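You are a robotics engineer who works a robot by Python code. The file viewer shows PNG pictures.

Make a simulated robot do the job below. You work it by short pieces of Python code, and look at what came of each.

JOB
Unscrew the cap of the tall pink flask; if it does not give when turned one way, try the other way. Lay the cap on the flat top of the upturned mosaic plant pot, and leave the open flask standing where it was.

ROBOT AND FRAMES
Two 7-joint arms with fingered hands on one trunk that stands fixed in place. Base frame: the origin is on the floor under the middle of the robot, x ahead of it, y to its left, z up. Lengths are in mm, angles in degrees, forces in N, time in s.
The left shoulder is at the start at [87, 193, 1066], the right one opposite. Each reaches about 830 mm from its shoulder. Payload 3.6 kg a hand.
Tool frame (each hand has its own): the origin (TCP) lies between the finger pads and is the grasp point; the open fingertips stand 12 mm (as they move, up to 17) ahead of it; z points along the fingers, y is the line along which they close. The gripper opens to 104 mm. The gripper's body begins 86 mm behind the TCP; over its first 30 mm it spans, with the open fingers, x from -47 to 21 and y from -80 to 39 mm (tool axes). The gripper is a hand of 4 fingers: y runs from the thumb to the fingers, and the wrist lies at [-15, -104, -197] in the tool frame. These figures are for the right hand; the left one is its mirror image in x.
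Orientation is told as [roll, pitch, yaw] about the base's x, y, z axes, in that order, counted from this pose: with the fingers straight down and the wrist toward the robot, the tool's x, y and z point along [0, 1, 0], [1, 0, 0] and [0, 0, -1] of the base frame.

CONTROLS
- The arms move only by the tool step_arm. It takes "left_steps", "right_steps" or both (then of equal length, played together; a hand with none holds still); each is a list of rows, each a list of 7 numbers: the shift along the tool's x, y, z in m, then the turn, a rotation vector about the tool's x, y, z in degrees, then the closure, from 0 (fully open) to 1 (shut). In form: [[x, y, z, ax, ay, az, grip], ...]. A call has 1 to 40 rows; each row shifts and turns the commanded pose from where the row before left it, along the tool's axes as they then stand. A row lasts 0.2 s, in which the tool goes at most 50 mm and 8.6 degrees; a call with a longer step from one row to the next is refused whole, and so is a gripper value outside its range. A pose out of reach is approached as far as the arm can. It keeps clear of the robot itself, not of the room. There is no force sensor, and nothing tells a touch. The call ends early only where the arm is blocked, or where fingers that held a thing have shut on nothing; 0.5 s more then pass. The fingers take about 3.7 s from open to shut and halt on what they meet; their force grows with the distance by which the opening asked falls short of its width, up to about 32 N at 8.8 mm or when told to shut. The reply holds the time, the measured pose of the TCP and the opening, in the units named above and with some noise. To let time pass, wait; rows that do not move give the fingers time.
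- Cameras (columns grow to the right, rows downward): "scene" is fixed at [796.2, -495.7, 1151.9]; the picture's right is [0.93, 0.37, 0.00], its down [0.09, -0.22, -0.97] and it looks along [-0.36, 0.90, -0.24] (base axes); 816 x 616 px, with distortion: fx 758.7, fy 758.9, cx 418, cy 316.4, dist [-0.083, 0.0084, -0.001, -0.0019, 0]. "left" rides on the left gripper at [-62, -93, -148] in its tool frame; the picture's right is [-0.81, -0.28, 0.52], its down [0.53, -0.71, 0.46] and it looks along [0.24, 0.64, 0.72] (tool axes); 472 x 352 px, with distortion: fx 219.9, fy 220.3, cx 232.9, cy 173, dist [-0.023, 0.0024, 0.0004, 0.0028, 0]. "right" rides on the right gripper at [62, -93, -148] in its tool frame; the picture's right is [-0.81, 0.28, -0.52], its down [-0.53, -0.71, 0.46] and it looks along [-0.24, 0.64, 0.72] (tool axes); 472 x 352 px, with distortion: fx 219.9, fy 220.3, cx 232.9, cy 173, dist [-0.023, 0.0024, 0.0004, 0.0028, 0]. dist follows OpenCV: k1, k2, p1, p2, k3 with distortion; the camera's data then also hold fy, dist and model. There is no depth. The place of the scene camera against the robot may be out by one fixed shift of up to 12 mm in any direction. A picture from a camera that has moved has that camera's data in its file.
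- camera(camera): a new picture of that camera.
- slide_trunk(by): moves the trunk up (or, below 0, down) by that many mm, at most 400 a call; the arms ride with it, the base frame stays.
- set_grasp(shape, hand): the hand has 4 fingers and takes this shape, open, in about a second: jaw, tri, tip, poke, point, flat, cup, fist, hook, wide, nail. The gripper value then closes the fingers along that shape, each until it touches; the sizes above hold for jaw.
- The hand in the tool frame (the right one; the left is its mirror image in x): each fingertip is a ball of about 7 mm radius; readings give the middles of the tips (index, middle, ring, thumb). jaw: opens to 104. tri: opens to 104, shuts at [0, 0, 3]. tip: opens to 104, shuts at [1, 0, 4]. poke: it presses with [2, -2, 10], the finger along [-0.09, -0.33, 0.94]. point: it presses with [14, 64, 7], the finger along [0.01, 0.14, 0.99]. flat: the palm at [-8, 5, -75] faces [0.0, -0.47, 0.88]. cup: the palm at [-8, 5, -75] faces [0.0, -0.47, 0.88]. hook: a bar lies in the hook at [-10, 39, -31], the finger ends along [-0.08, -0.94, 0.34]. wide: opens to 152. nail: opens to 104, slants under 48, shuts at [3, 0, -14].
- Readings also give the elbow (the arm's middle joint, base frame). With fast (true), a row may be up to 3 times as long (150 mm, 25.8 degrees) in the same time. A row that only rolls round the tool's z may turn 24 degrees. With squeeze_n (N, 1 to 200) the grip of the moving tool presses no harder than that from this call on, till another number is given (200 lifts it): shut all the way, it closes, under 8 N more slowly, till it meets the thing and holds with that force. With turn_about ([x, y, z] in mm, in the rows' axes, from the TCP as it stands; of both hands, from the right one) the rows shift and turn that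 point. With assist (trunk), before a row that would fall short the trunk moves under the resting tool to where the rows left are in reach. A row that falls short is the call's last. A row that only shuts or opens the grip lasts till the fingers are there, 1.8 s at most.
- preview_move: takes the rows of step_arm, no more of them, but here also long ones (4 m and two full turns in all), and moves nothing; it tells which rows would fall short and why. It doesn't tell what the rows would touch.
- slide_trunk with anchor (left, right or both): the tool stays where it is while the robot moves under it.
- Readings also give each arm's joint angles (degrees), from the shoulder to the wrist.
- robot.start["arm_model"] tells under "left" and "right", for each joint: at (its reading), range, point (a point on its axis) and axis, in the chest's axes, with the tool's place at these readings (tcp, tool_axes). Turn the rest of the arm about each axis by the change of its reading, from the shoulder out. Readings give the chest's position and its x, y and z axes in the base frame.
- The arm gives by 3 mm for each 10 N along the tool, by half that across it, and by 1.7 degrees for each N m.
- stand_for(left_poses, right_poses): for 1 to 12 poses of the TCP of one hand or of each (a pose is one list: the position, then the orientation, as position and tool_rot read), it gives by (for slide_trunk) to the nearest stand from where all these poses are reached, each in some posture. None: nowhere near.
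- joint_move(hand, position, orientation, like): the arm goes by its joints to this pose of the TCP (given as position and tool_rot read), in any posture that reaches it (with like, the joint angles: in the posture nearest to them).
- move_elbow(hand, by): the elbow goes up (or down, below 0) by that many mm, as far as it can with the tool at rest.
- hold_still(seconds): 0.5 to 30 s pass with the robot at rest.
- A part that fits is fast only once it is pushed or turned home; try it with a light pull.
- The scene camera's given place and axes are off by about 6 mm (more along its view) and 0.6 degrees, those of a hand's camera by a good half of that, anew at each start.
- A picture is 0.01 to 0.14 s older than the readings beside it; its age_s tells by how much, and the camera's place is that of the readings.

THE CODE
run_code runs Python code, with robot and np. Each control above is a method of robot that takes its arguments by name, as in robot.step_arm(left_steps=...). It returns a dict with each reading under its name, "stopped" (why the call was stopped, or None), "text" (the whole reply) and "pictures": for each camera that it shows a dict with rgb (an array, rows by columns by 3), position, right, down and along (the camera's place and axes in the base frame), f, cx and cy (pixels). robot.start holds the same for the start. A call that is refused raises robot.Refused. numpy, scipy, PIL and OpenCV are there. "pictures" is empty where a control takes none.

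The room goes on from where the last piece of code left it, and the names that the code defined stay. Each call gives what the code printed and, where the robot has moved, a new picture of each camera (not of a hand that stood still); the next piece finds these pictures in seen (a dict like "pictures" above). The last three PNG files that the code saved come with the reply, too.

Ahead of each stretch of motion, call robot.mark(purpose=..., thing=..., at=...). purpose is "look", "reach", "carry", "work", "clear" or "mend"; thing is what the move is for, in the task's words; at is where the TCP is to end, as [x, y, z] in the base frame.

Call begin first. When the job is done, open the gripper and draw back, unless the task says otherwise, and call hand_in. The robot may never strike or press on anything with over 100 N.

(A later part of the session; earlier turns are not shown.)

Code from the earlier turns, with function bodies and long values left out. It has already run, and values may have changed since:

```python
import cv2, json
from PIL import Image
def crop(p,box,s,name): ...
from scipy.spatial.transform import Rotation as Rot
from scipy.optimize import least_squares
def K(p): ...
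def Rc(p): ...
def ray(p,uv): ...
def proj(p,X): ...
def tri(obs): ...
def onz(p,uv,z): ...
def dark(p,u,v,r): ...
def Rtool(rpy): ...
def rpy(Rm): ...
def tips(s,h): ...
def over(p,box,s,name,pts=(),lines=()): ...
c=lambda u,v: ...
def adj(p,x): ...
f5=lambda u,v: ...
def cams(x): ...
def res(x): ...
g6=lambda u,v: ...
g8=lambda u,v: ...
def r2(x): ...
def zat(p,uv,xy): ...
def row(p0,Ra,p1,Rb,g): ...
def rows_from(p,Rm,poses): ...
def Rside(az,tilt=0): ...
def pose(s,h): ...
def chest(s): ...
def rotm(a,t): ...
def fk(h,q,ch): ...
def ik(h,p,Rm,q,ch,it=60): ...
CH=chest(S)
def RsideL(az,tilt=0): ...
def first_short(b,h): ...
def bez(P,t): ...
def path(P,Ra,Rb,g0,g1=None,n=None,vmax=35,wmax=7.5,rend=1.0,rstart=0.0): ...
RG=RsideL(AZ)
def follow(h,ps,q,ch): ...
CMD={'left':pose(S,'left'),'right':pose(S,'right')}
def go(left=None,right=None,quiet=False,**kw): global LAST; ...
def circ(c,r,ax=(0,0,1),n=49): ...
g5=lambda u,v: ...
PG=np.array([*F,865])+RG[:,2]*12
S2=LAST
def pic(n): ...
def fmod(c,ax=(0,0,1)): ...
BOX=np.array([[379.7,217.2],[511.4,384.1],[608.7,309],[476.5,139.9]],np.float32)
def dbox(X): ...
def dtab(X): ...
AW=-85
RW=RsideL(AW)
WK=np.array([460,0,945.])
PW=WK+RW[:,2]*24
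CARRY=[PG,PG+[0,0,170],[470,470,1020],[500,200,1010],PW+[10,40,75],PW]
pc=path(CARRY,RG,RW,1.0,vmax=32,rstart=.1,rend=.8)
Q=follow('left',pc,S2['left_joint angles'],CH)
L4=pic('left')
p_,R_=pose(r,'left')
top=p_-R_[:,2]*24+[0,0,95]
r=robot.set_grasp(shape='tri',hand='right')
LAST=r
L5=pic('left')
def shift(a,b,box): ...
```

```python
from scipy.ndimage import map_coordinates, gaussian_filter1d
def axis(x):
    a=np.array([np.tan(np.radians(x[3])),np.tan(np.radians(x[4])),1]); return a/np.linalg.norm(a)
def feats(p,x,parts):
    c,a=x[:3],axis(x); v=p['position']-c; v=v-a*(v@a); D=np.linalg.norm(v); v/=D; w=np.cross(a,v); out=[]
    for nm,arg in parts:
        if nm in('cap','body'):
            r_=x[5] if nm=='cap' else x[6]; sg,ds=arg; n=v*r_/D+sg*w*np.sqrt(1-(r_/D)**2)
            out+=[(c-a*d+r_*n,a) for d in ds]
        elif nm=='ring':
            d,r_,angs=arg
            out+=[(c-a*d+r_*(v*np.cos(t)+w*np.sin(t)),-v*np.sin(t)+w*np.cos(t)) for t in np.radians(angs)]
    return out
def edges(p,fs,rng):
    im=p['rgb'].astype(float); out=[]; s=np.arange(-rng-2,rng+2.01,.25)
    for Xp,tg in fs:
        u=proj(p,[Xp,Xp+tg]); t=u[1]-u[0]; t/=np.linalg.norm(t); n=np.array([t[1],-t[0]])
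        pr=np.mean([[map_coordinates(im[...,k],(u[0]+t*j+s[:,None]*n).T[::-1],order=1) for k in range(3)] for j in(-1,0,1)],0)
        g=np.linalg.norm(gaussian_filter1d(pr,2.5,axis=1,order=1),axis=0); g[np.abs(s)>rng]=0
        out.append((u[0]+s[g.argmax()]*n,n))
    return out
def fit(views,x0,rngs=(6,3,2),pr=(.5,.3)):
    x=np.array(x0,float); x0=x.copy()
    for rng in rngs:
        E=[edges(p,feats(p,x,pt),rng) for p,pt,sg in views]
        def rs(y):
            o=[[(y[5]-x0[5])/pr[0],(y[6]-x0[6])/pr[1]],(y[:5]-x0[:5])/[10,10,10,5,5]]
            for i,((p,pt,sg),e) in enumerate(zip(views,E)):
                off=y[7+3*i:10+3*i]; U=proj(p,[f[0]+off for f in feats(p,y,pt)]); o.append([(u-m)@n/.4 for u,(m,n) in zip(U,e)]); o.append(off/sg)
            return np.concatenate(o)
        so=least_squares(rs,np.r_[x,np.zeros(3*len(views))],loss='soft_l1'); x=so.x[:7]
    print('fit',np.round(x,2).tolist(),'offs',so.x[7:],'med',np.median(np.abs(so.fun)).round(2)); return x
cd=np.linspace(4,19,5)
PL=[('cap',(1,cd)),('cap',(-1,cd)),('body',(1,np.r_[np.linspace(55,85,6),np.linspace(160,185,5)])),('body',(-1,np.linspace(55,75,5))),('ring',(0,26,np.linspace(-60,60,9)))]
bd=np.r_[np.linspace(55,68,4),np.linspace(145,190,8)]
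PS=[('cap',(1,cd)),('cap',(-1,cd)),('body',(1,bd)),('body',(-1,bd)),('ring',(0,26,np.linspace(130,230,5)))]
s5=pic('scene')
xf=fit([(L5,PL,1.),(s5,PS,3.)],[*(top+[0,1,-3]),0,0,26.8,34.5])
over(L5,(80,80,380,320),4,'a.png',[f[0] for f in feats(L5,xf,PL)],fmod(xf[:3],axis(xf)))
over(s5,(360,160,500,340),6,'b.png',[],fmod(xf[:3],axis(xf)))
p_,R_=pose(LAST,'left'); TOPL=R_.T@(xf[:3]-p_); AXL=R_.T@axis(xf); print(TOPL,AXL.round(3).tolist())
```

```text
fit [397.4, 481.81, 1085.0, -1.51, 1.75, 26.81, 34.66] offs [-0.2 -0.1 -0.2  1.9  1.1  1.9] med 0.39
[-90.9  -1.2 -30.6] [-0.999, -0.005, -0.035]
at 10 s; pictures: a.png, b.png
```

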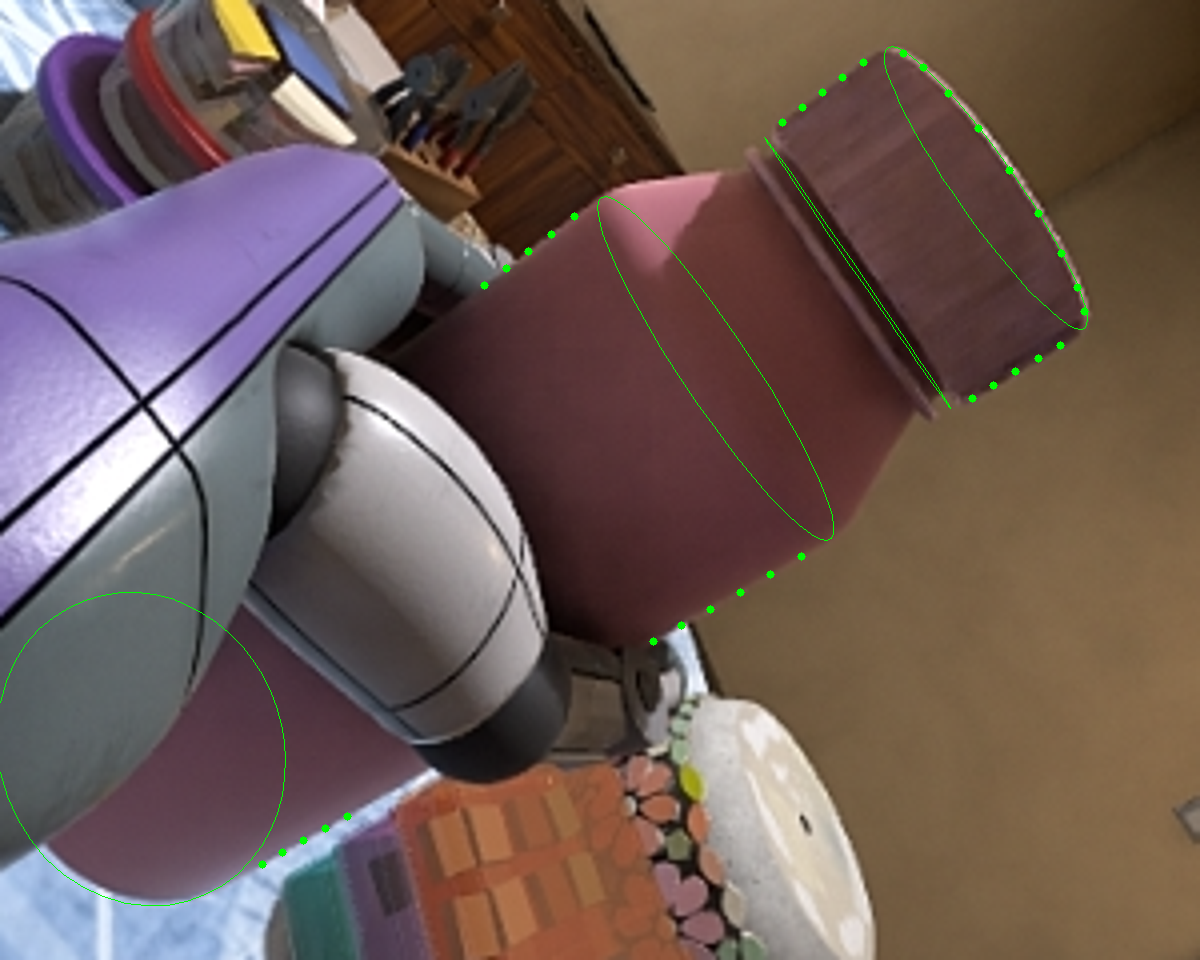

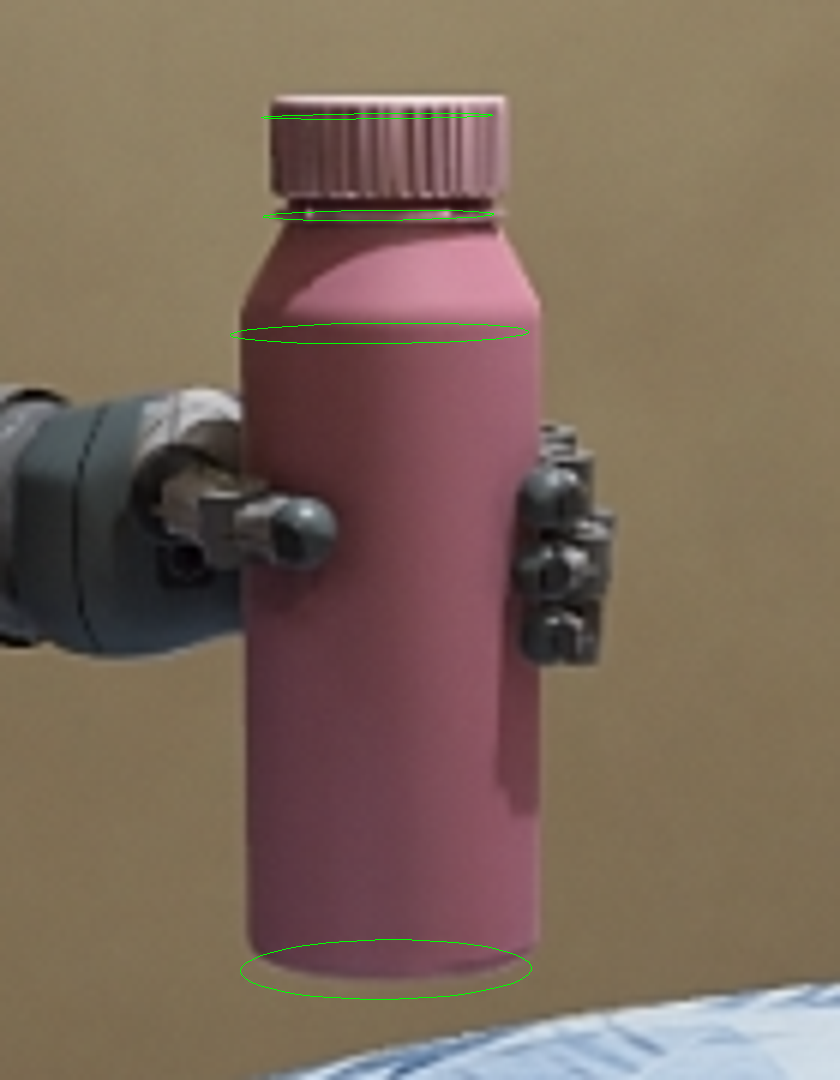

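```python
def plumb(Rm):
    a=Rm@AXL; v=np.cross(a,[0,0,1]); return Rot.from_rotvec(v/np.linalg.norm(v)*np.arcsin(np.linalg.norm(v))).as_matrix()@Rm
RW2=plumb(RW); PW2=np.array([460,0,1036.])-RW2@TOPL
dv=Rot.from_matrix(RW.T@RW2).as_rotvec(); rest=pc[6:]; n=len(rest)
pl2=[(p+(PW2-PW)*(i+1)/n,Rm@Rot.from_rotvec(dv*(i+1)/n).as_matrix(),1.0) for i,(p,Rm,g) in enumerate(rest)]
CMD['right']=(np.array([478.6,17.7,1166.9]),Rtool([0,-0.2,0]))
pr_=path([CMD['right'][0],[461,1,1130],[460,0,1085]],CMD['right'][1],Rtool([0,0,0]),0,0.1,n=5)
pr_=[(*CMD['right'],0)]*(n-3)+pr_
pl2=pl2+[pl2[-1]]*2
b=robot.preview_move(left_steps=rows_from(*CMD['left'],pl2),right_steps=rows_from(*CMD['right'],pr_)); print(b['text'])
if 'every row' in b['text']:
    robot.mark(purpose='carry',thing='tall pink flask',at=[float(v) for v in PW2])
    r=go(left=pl2,right=pr_); print(PW2,rpy(RW2))
```

```text
every row is in reach
left fingertips at the last pose, as now bent (base frame): [[492.0, -27.0, 950.0], [491.0, -26.0, 933.0], [492.0, -23.0, 917.0], [435.0, -30.0, 944.0]]
right fingertips at the last pose, as now bent (base frame): [[517.0, 8.0, 1083.0], [518.0, -9.0, 1082.0], [452.0, -25.0, 1138.0], [399.0, 0.0, 1084.0]]
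time_s: 14.5
left_position: [462.2, -26.2, 944.6]
left_tool_rot: [-88.2, 0.4, 4.9]
left_gripper_width: 44.8
left_shape: jaw
left_fingertips: [[-6.7, 29.4, 3.2], [11.0, 27.2, 1.8], [28.1, 29.7, -0.1], [1.1, -28.8, 0.4]]
left_joint angles: [37.2, 13.4, -14.2, 134.6, 47.8, -48.1, 68.1]
left_elbow: [129.9, 259.4, 761.9]
right_position: [458.7, 0.8, 1085.7]
right_tool_rot: [0.0, -0.2, 0.0]
right_gripper_width: 96.0
right_shape: tri
right_fingertips: [[8.5, 50.3, 6.8], [-9.1, 53.6, 4.3], [-25.5, -6.9, -56.4], [0.1, -55.1, 2.5]]
right_joint angles: [148.2, 23.3, -72.9, 111.4, -97.4, 105.2, -94.6]
right_elbow: [357.1, -291.8, 1193.6]
left joints allow a turn about the tool's z of: [30.0, -110.0]
right joints allow a turn about the tool's z of: [70.0, -70.0]
trunk travel left (down, up): [-295.0, 241.0]
chest position: [71.6, 0.2, 1078.2]
chest axes: [[0.8243, 0.0, -0.5661], [0.0, 1.0, 0.0], [0.5661, 0.0, 0.8243]]
[463.1 -27.2 944.1] [-88.    0.3   5. ]
at 14 s; pictures: scene, right, left
```

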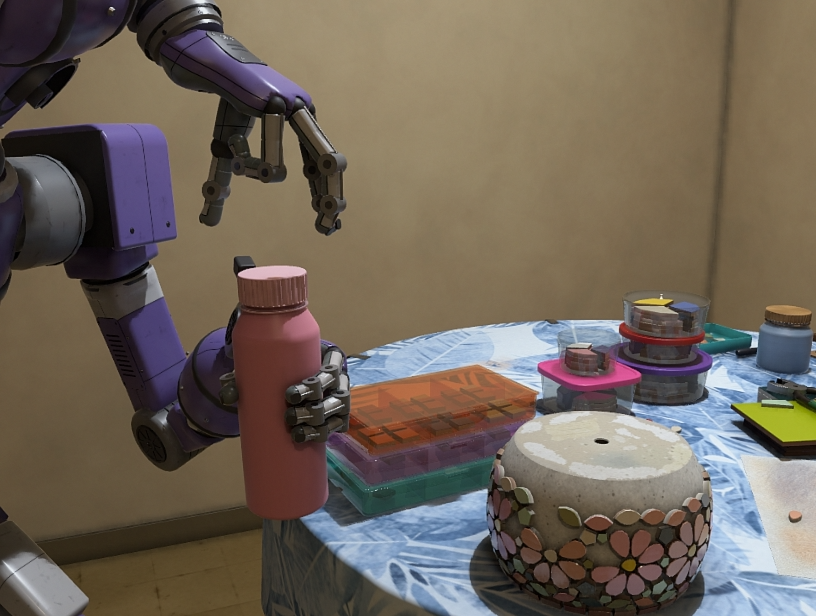

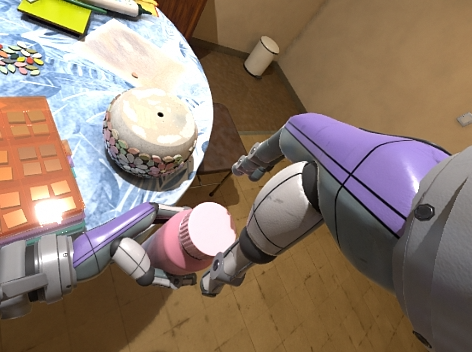

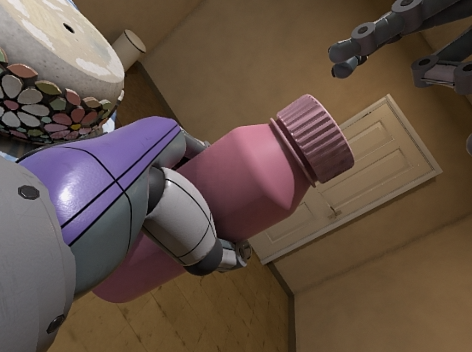

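```python
S3=LAST; L6,s6,R6=pic('left'),pic('scene'),pic('right')
p_,R_=pose(S3,'left'); t0=p_+R_@TOPL; print(t0)
xf=fit([(L6,PL,1.),(s6,PS,3.)],[*t0,0,0,26.8,34.6])
m=fmod(xf[:3],axis(xf))
over(L6,(230,0,472,240),4,'a.png',tips(S3,'right'),m)
over(s6,(180,170,380,350),5,'b.png',tips(S3,'right'),m)
over(R6,(130,140,290,310),6,'c.png',list(tips(S3,'right'))+list(tips(S3,'left')),m)
```

```text
[ 459.3    1.4 1036.4]
fit [457.39, -0.4, 1038.59, -0.94, -1.28, 26.71, 34.73] offs [-0.2 -0.1 -0.1  1.1  0.8  1.5] med 0.46
at 14 s; pictures: a.png, b.png, c.png
```

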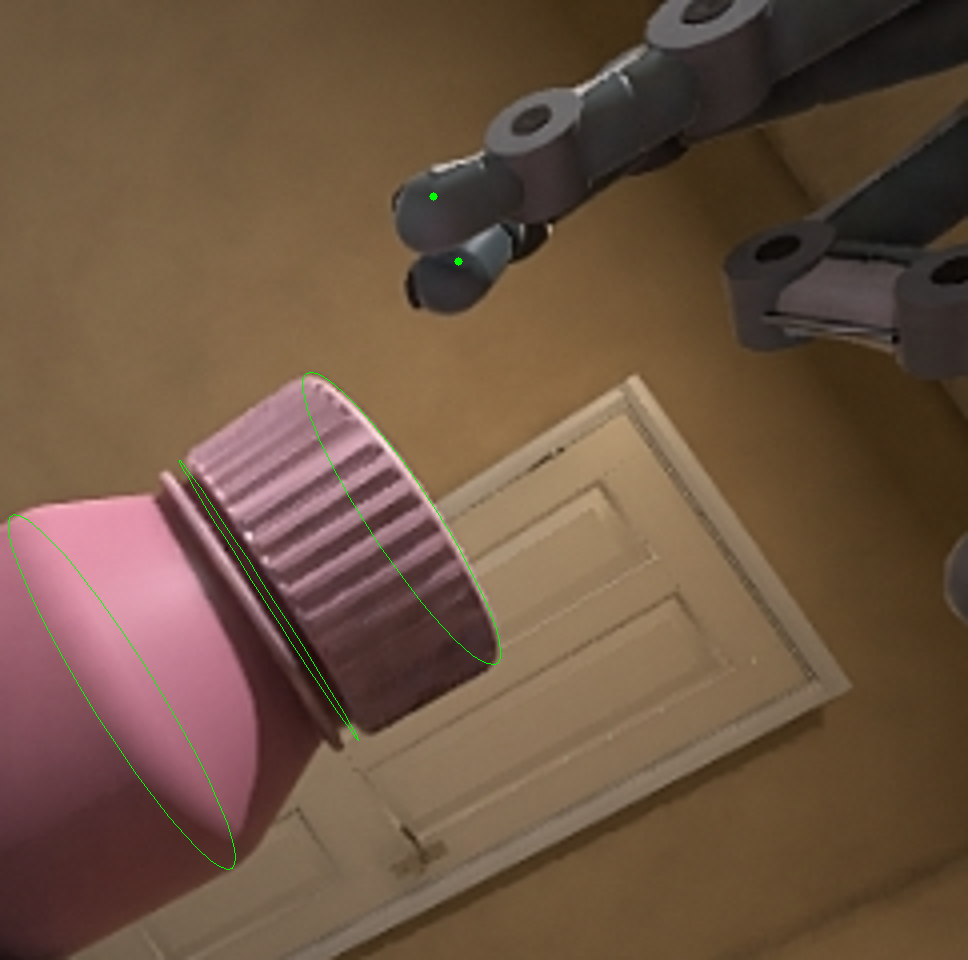

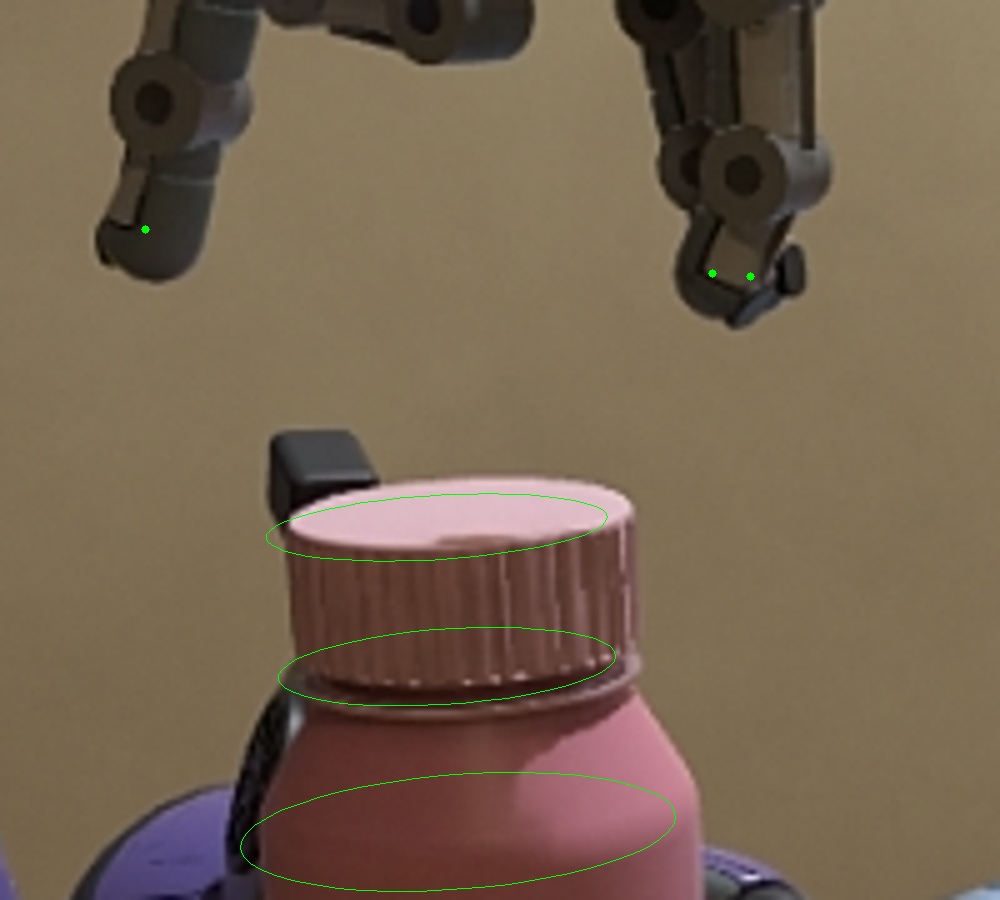

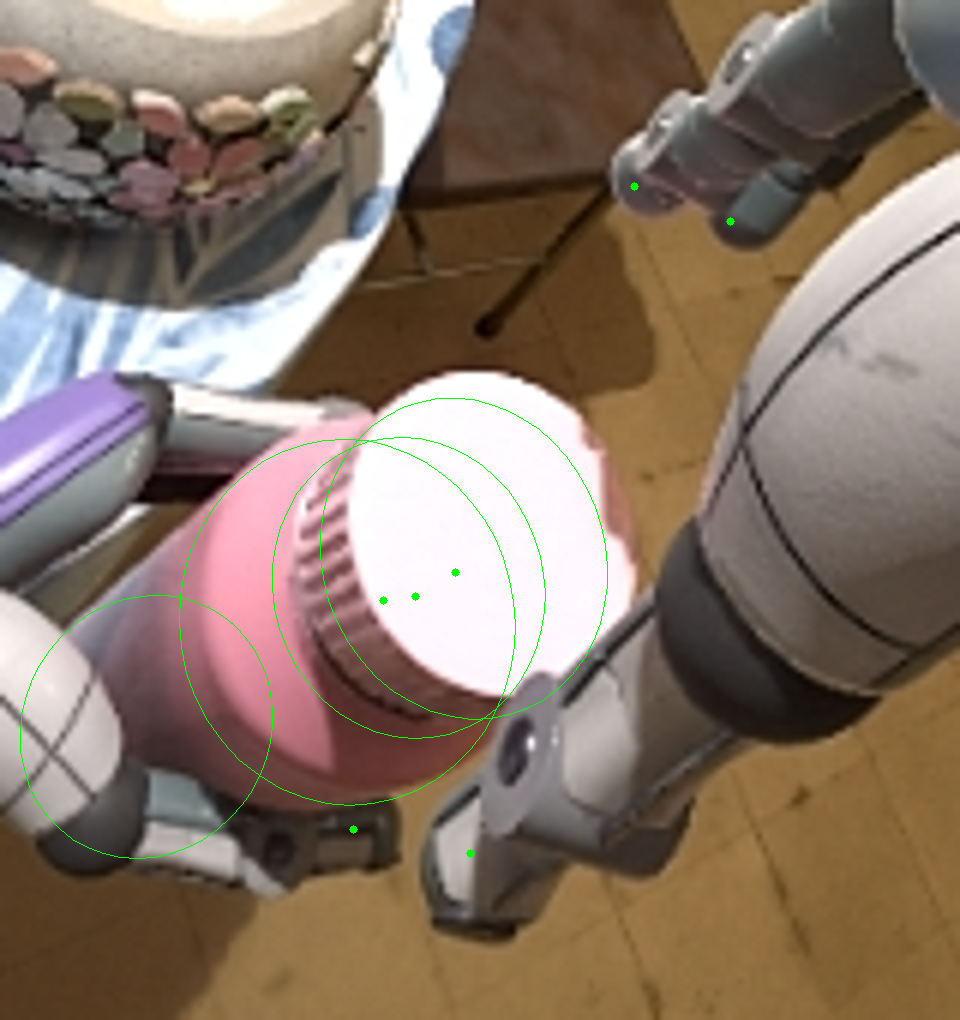

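```python
def moved(p,d): q=dict(p); q['position']=p['position']+np.array(d,float); return q
PR=[('ring',(0,26.3,np.r_[np.linspace(-40,40,5),np.linspace(-140,-60,6),[60]])),('body',(-1,np.linspace(90,180,6)))]
xa=xf+[4.5,-0.5,2,0,0,0,0]
L6m=moved(L6,[4.5,-0.5,2])
xg=fit([(L6m,PL,4.),(s6,PS,1.5),(R6,PR,1.5)],xa,rngs=(3,2,2))
m=fmod(xg[:3],axis(xg))
over(s6,(180,170,380,530),3,'b.png',tips(S3,'right'),m)
over(R6,(130,140,290,310),6,'c.png',[f[0] for f in feats(R6,xg,PR)],m)
fit([(L6m,PL,.1)],xa,rngs=(3,2)); fit([(s6,PS,.1)],xa,rngs=(3,2))
```

```text
fit [461.12, -0.83, 1043.31, -0.81, -1.14, 26.8, 34.73] offs [ 1.2 -1.  -0.3  0.5  0.1 -1.7 -0.7  0.   2.1] med 0.38
fit [462.89, -2.13, 1040.68, -0.4, -1.56, 27.04, 34.66] offs [ 0. -0.  0.] med 0.07
fit [461.25, -1.59, 1041.36, -0.57, -2.05, 25.97, 34.85] offs [-0. -0.  0.] med 0.57
at 14 s; pictures: b.png, c.png
```

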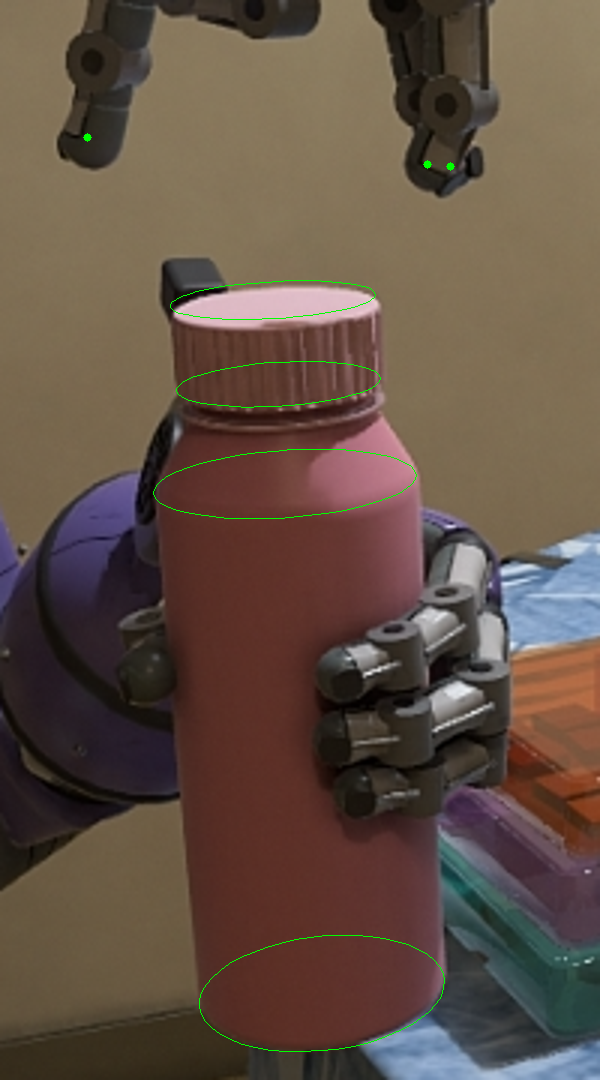

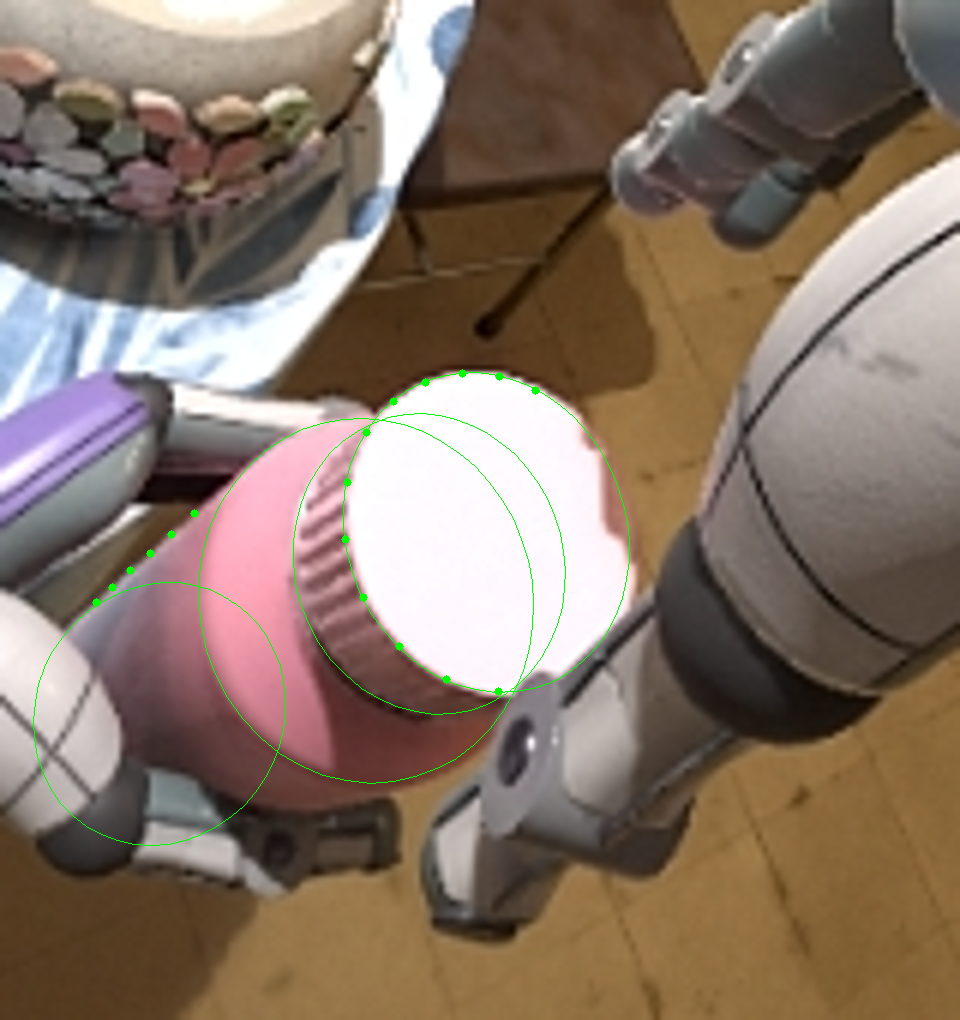

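```python
CT=np.array([460.3,-1.0,1041.8]); AX=axis([0,0,0,-0.6,-1.3])
def Rcap(yaw):
    v=np.cross([0,0,1],AX); return Rot.from_rotvec(v).as_matrix()@Rtool([0,0,yaw])
CMD['right']=pose(S3,'right')
PC=CT-AX*8.5; Y0=10
ps=path([CMD['right'][0],PC+[0,0,25],PC],CMD['right'][1],Rcap(Y0),0.1,0.3,n=5)
robot.mark(purpose='reach',thing='cap of the tall pink flask',at=[float(v) for v in PC])
r=go(right=ps+[(PC,Rcap(Y0),1.0)]); print(PC,rpy(Rcap(Y0)))
def look(tag=None):
    a,b,c_=pic('left'),pic('scene'),pic('right')
    ims=[Image.fromarray(a['rgb']).crop((230,60,390,220)).resize((640,640),Image.BICUBIC),Image.fromarray(b['rgb']).crop((195,200,355,360)).resize((640,640),Image.BICUBIC),Image.fromarray(c_['rgb']).crop((140,150,300,310)).resize((640,640),Image.BICUBIC)]
    Image.fromarray(np.hstack(ims)).save((tag or 'a')+'.png'); return a,b,c_
V0=look()
```

```text
time_s: 17.5
left_position: [462.0, -26.1, 944.6]
left_tool_rot: [-88.2, 0.1, 5.0]
left_gripper_width: 46.0
left_shape: jaw
left_fingertips: [[-5.1, 29.5, 2.7], [12.2, 27.5, 2.7], [26.9, 30.1, -0.5], [0.2, -28.4, 1.8]]
left_joint angles: [37.1, 13.4, -14.2, 134.6, 47.7, -47.8, 67.9]
left_elbow: [129.9, 259.4, 761.9]
right_position: [460.8, -1.2, 1033.6]
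right_tool_rot: [1.2, -0.3, 10.0]
right_gripper_width: 39.7
right_shape: tri
right_fingertips: [[9.0, 29.0, 3.7], [-8.7, 30.4, 4.2], [-26.0, -7.0, -60.4], [1.6, -30.5, 2.6]]
right_joint angles: [140.6, 28.7, -73.9, 119.6, -102.8, 96.6, -100.5]
right_elbow: [360.0, -317.9, 1154.4]
right joints allow a turn about the tool's z of: [300.0, -60.0]
trunk travel left (down, up): [-295.0, 241.0]
chest position: [71.6, 0.2, 1078.2]
chest axes: [[0.8243, 0.0, -0.5662], [0.0, 1.0, 0.0], [0.5662, 0.0, 0.8243]]
[ 460.4   -0.8 1033.3] [ 1.2 -0.8 10. ]
at 17 s; pictures: scene, right, a.png
```

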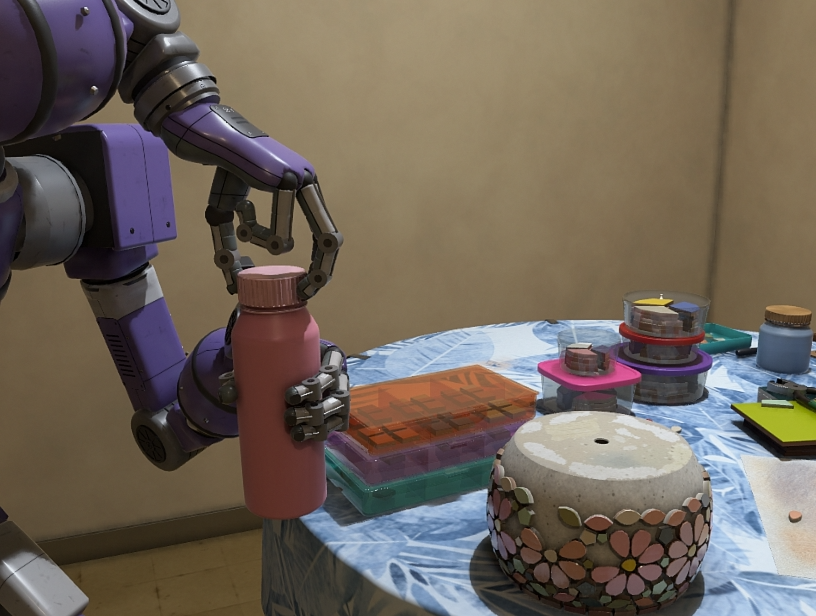

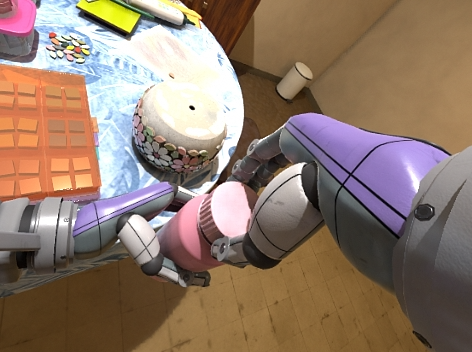

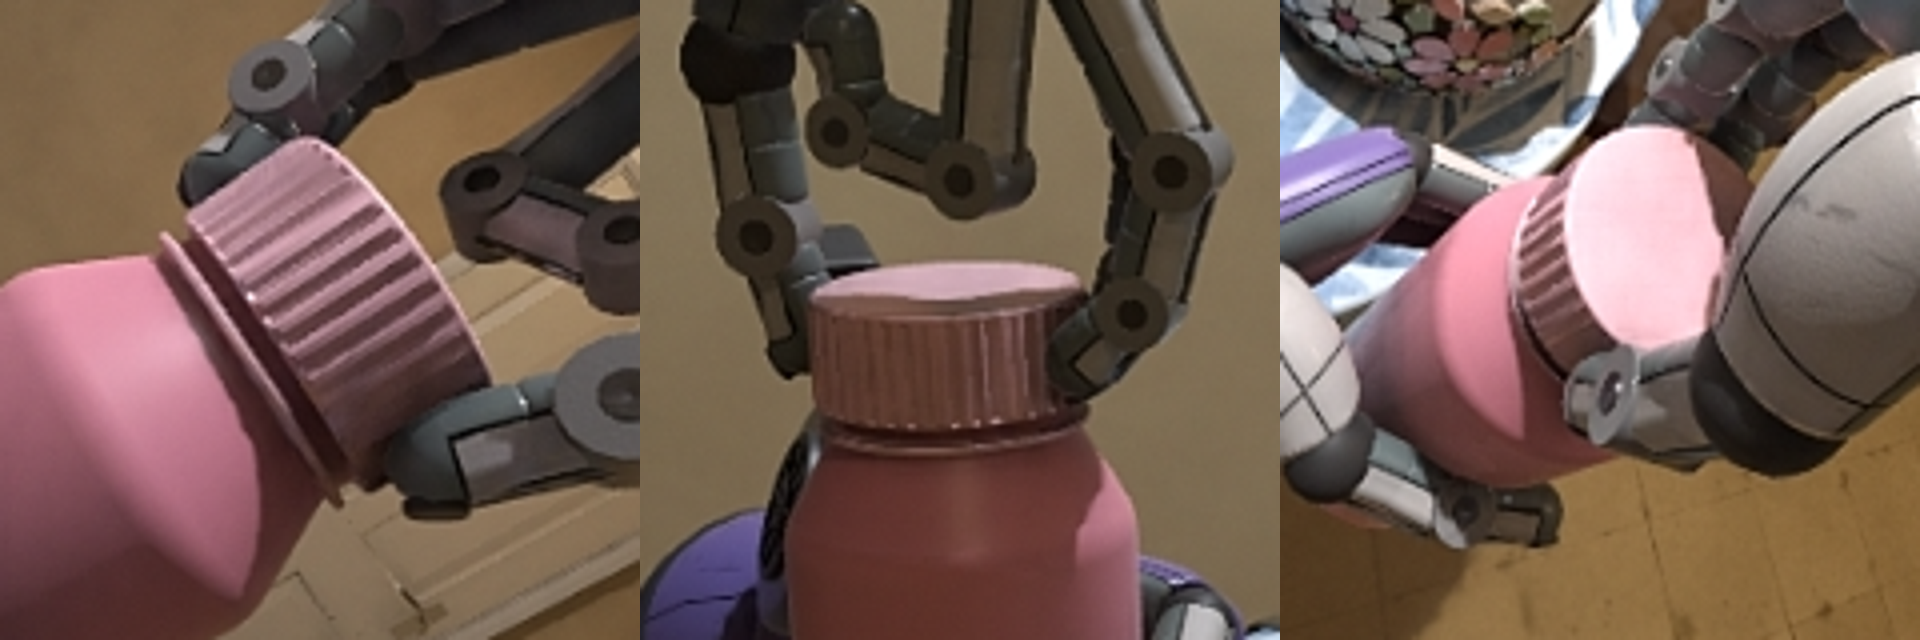

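```python
def avg(n,k=4):
    ps=[pic(n) for i in range(k)]; p=dict(ps[0]); p['rgb']=np.mean([q['rgb'] for q in ps],0).round().astype(np.uint8); return p
def unwrap(p,x,r_=26.8,angs=np.arange(-60,60,.25),ds=np.arange(-8,40,.1)):
    c,a=x[:3],axis(x); v=p['position']-c; v=v-a*(v@a); v/=np.linalg.norm(v); w=np.cross(a,v); t=np.radians(angs)
    G=c-a*ds[:,None,None]+r_*(np.cos(t)[None,:,None]*v+np.sin(t)[None,:,None]*w)
    U=proj(p,G.reshape(-1,3)).reshape(len(ds),len(t),2).astype(np.float32)
    return cv2.remap(p['rgb'],U[...,0],U[...,1],cv2.INTER_CUBIC)
XL=fit([(L6,PL,.01)],xf,rngs=(3,2))
def uw():
    p=dict(L6); p['rgb']=avg('left')['rgb']; return unwrap(p,XL)
def brief(r):
    for k in ('time_s','left_position','left_tool_rot','left_fingertips','right_position','right_tool_rot','right_fingertips','right_joint angles','stopped'): print(k,r[k])
U=[uw()]
robot.mark(purpose='work',thing='cap of the tall pink flask',at=[float(v) for v in PC])
r=go(right=[(PC,Rcap(y),1.0) for y in (13,18,24,30,35)],quiet=True); brief(r)
U.append(uw()); Image.fromarray(np.hstack(U)).save('b.png'); V1=look()
```

```text
fit [458.39, -1.63, 1038.68, -0.4, -1.56, 27.04, 34.66] offs [ 0. -0.  0.] med 0.07
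time_s 19.0
left_position [462.5, -26.0, 944.6]
left_tool_rot [-88.2, 0.0, 5.9]
left_fingertips [[-6.0, 25.7, 1.5], [11.6, 21.1, 1.1], [26.7, 24.0, -2.5], [0.2, -27.9, 1.4]]
right_position [461.1, -1.5, 1033.8]
right_tool_rot [0.9, -1.2, 33.8]
right_fingertips [[8.6, 29.2, 2.7], [-10.5, 28.4, 4.0], [-24.7, -3.7, -64.4], [8.0, -31.1, 2.9]]
right_joint angles [135.2, 34.5, -69.2, 119.3, -98.8, 84.9, -127.3]
stopped None
at 19 s; pictures: scene, right, b.png, a.png
```

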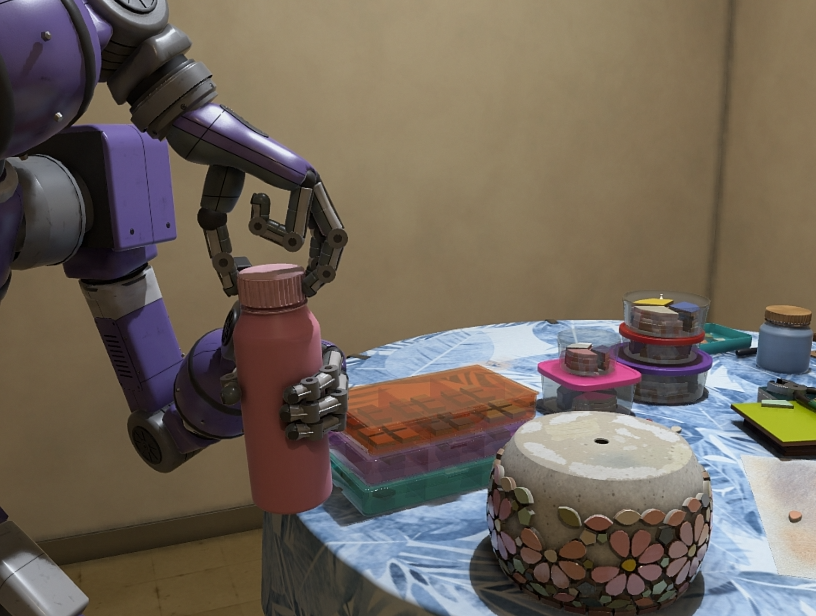

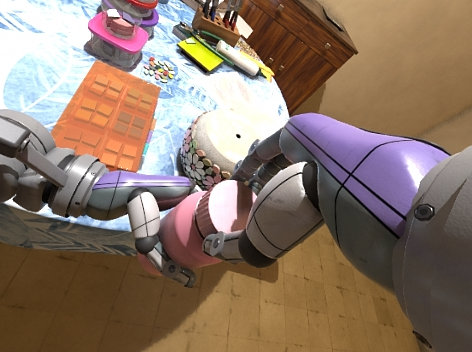

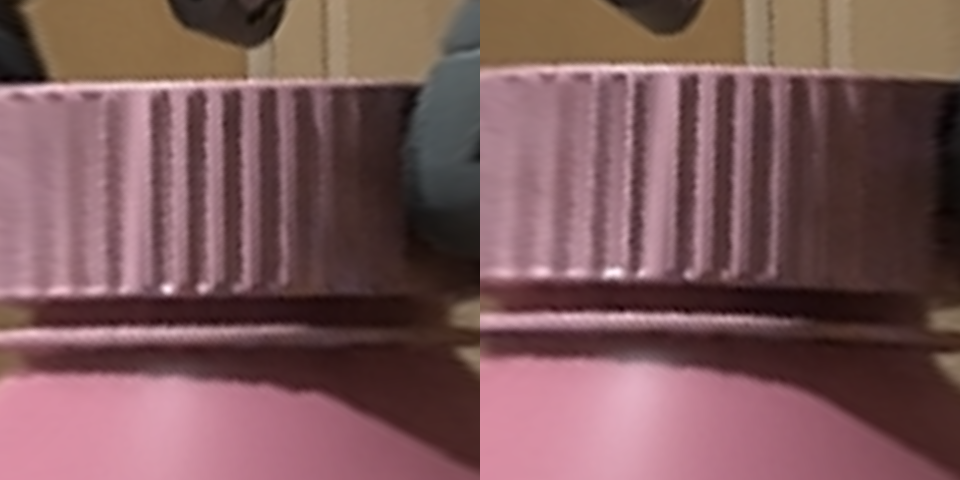

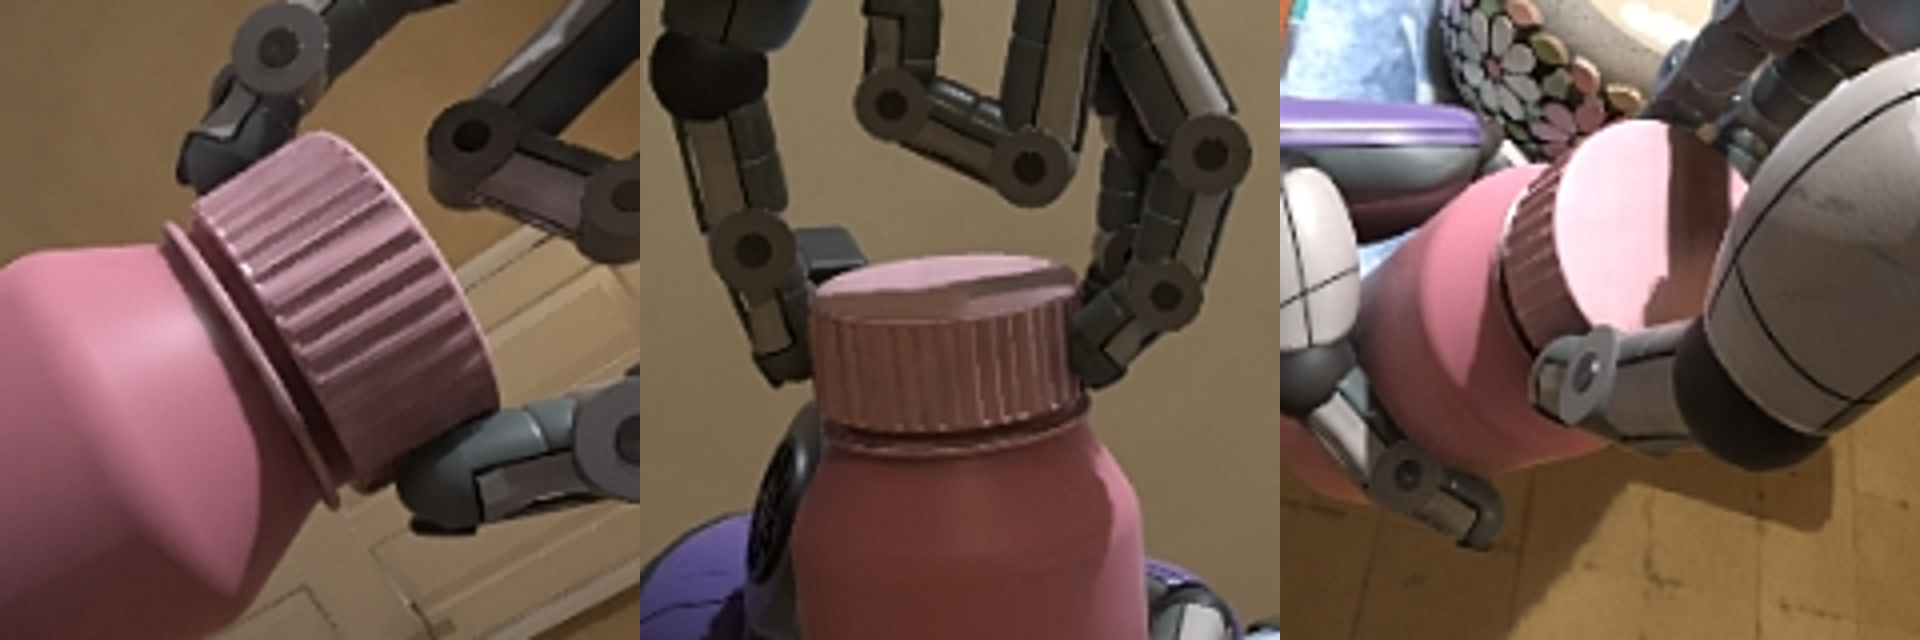

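```python
r=go(right=[(PC,Rcap(y),1.0) for y in (39,44,48)],quiet=True); brief(r)
U.append(uw()); Image.fromarray(np.hstack(U[-3:])).save('b.png'); V2=look()
```

```text
time_s 20.2
left_position [462.4, -26.2, 944.8]
left_tool_rot [-88.3, 0.4, 6.7]
left_fingertips [[-6.0, 25.7, 1.5], [11.0, 20.2, 0.5], [28.5, 21.4, -1.7], [-0.3, -26.3, 1.2]]
right_position [461.6, -1.1, 1034.1]
right_tool_rot [0.8, -1.7, 46.3]
right_fingertips [[9.0, 29.8, 3.7], [-10.5, 28.4, 4.0], [-24.7, -3.7, -64.4], [7.4, -31.5, 2.8]]
right_joint angles [133.2, 36.4, -67.7, 116.8, -93.4, 79.4, -142.8]
stopped None
at 20 s; pictures: scene, right, b.png, a.png
```

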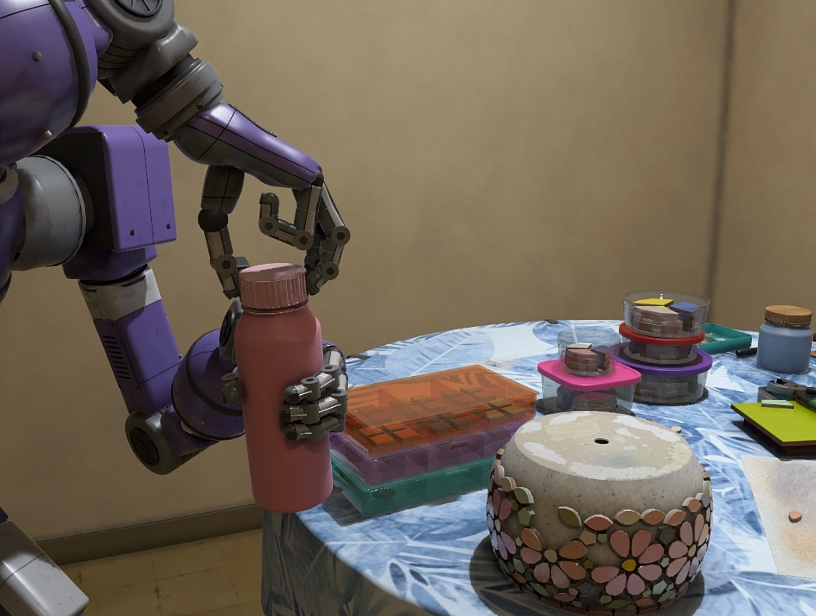

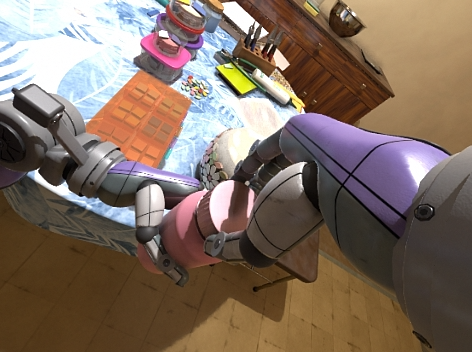

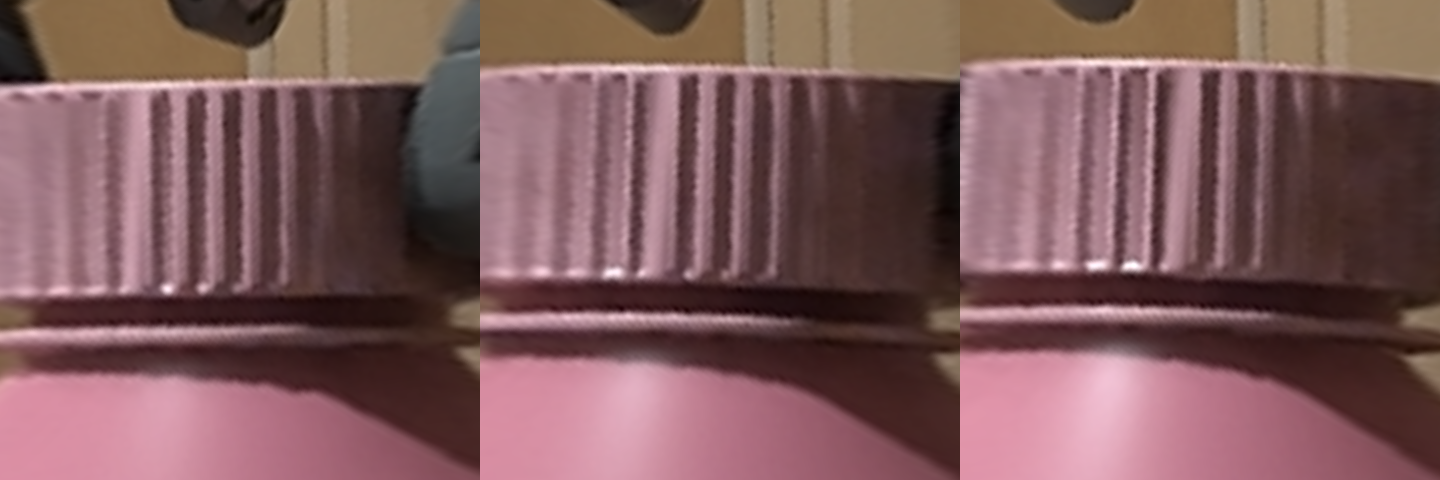

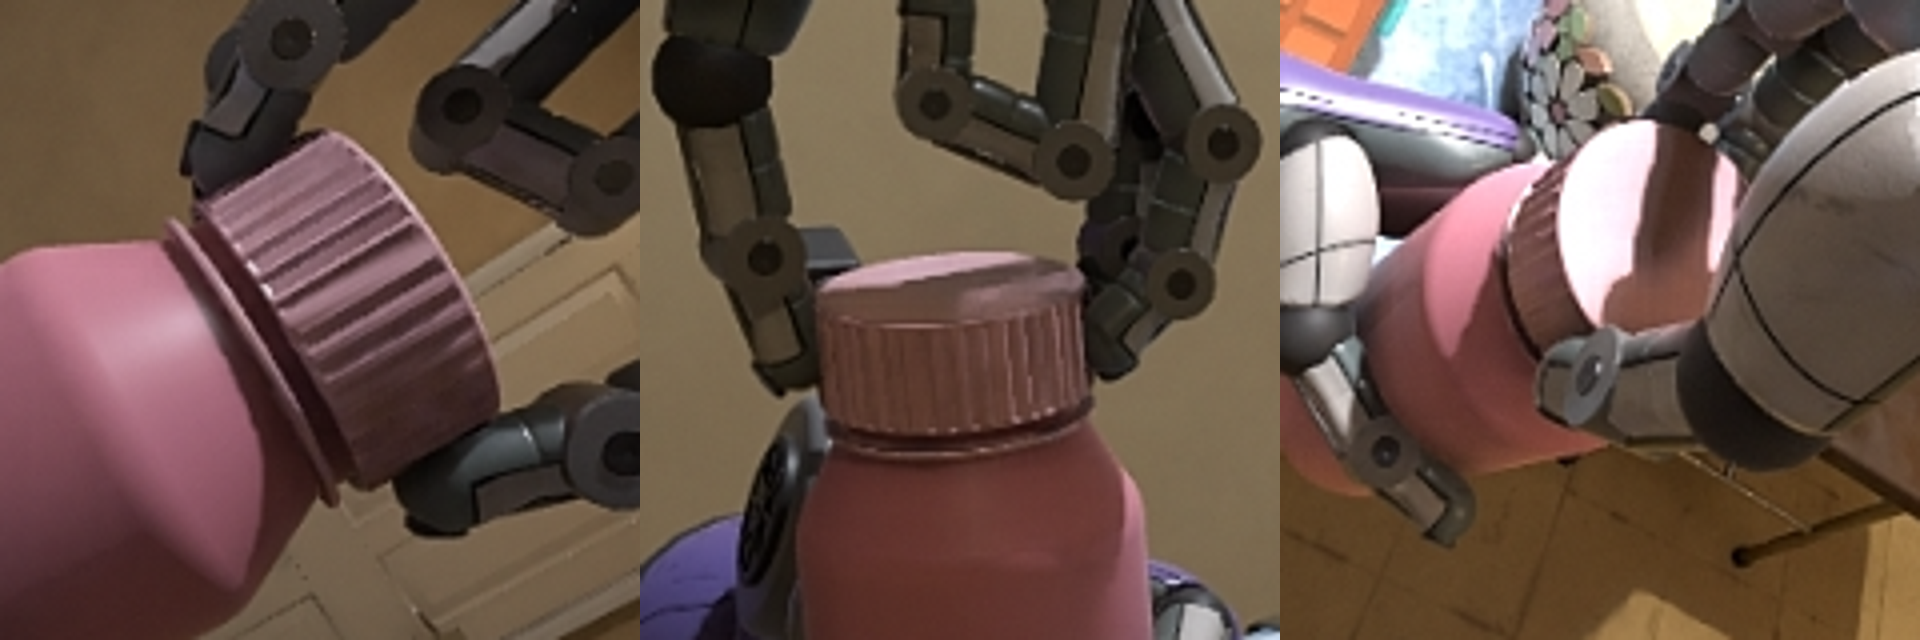

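```python
r=go(right=[(PC,Rcap(y),1.0) for y in (44,37,30,23,16,9,4)],quiet=True); brief(r)
U.append(uw()); Image.fromarray(np.hstack(U[-3:])).save('b.png'); V3=look()
```

```text
time_s 22.1
left_position [460.3, -28.6, 943.8]
left_tool_rot [-88.0, 0.8, 4.0]
left_fingertips [[-6.0, 25.7, 1.5], [11.0, 20.2, 0.5], [28.5, 21.4, -1.7], [-1.0, -27.5, 0.9]]
right_position [458.8, 0.6, 1032.3]
right_tool_rot [1.8, -1.3, 5.5]
right_fingertips [[12.2, 23.2, 3.2], [-4.9, 31.6, 4.1], [-24.7, -3.7, -64.4], [-15.3, -28.1, 1.5]]
right_joint angles [141.5, 27.4, -74.7, 120.1, -103.8, 98.7, -94.7]
stopped None
at 22 s; pictures: scene, right, b.png, a.png
```

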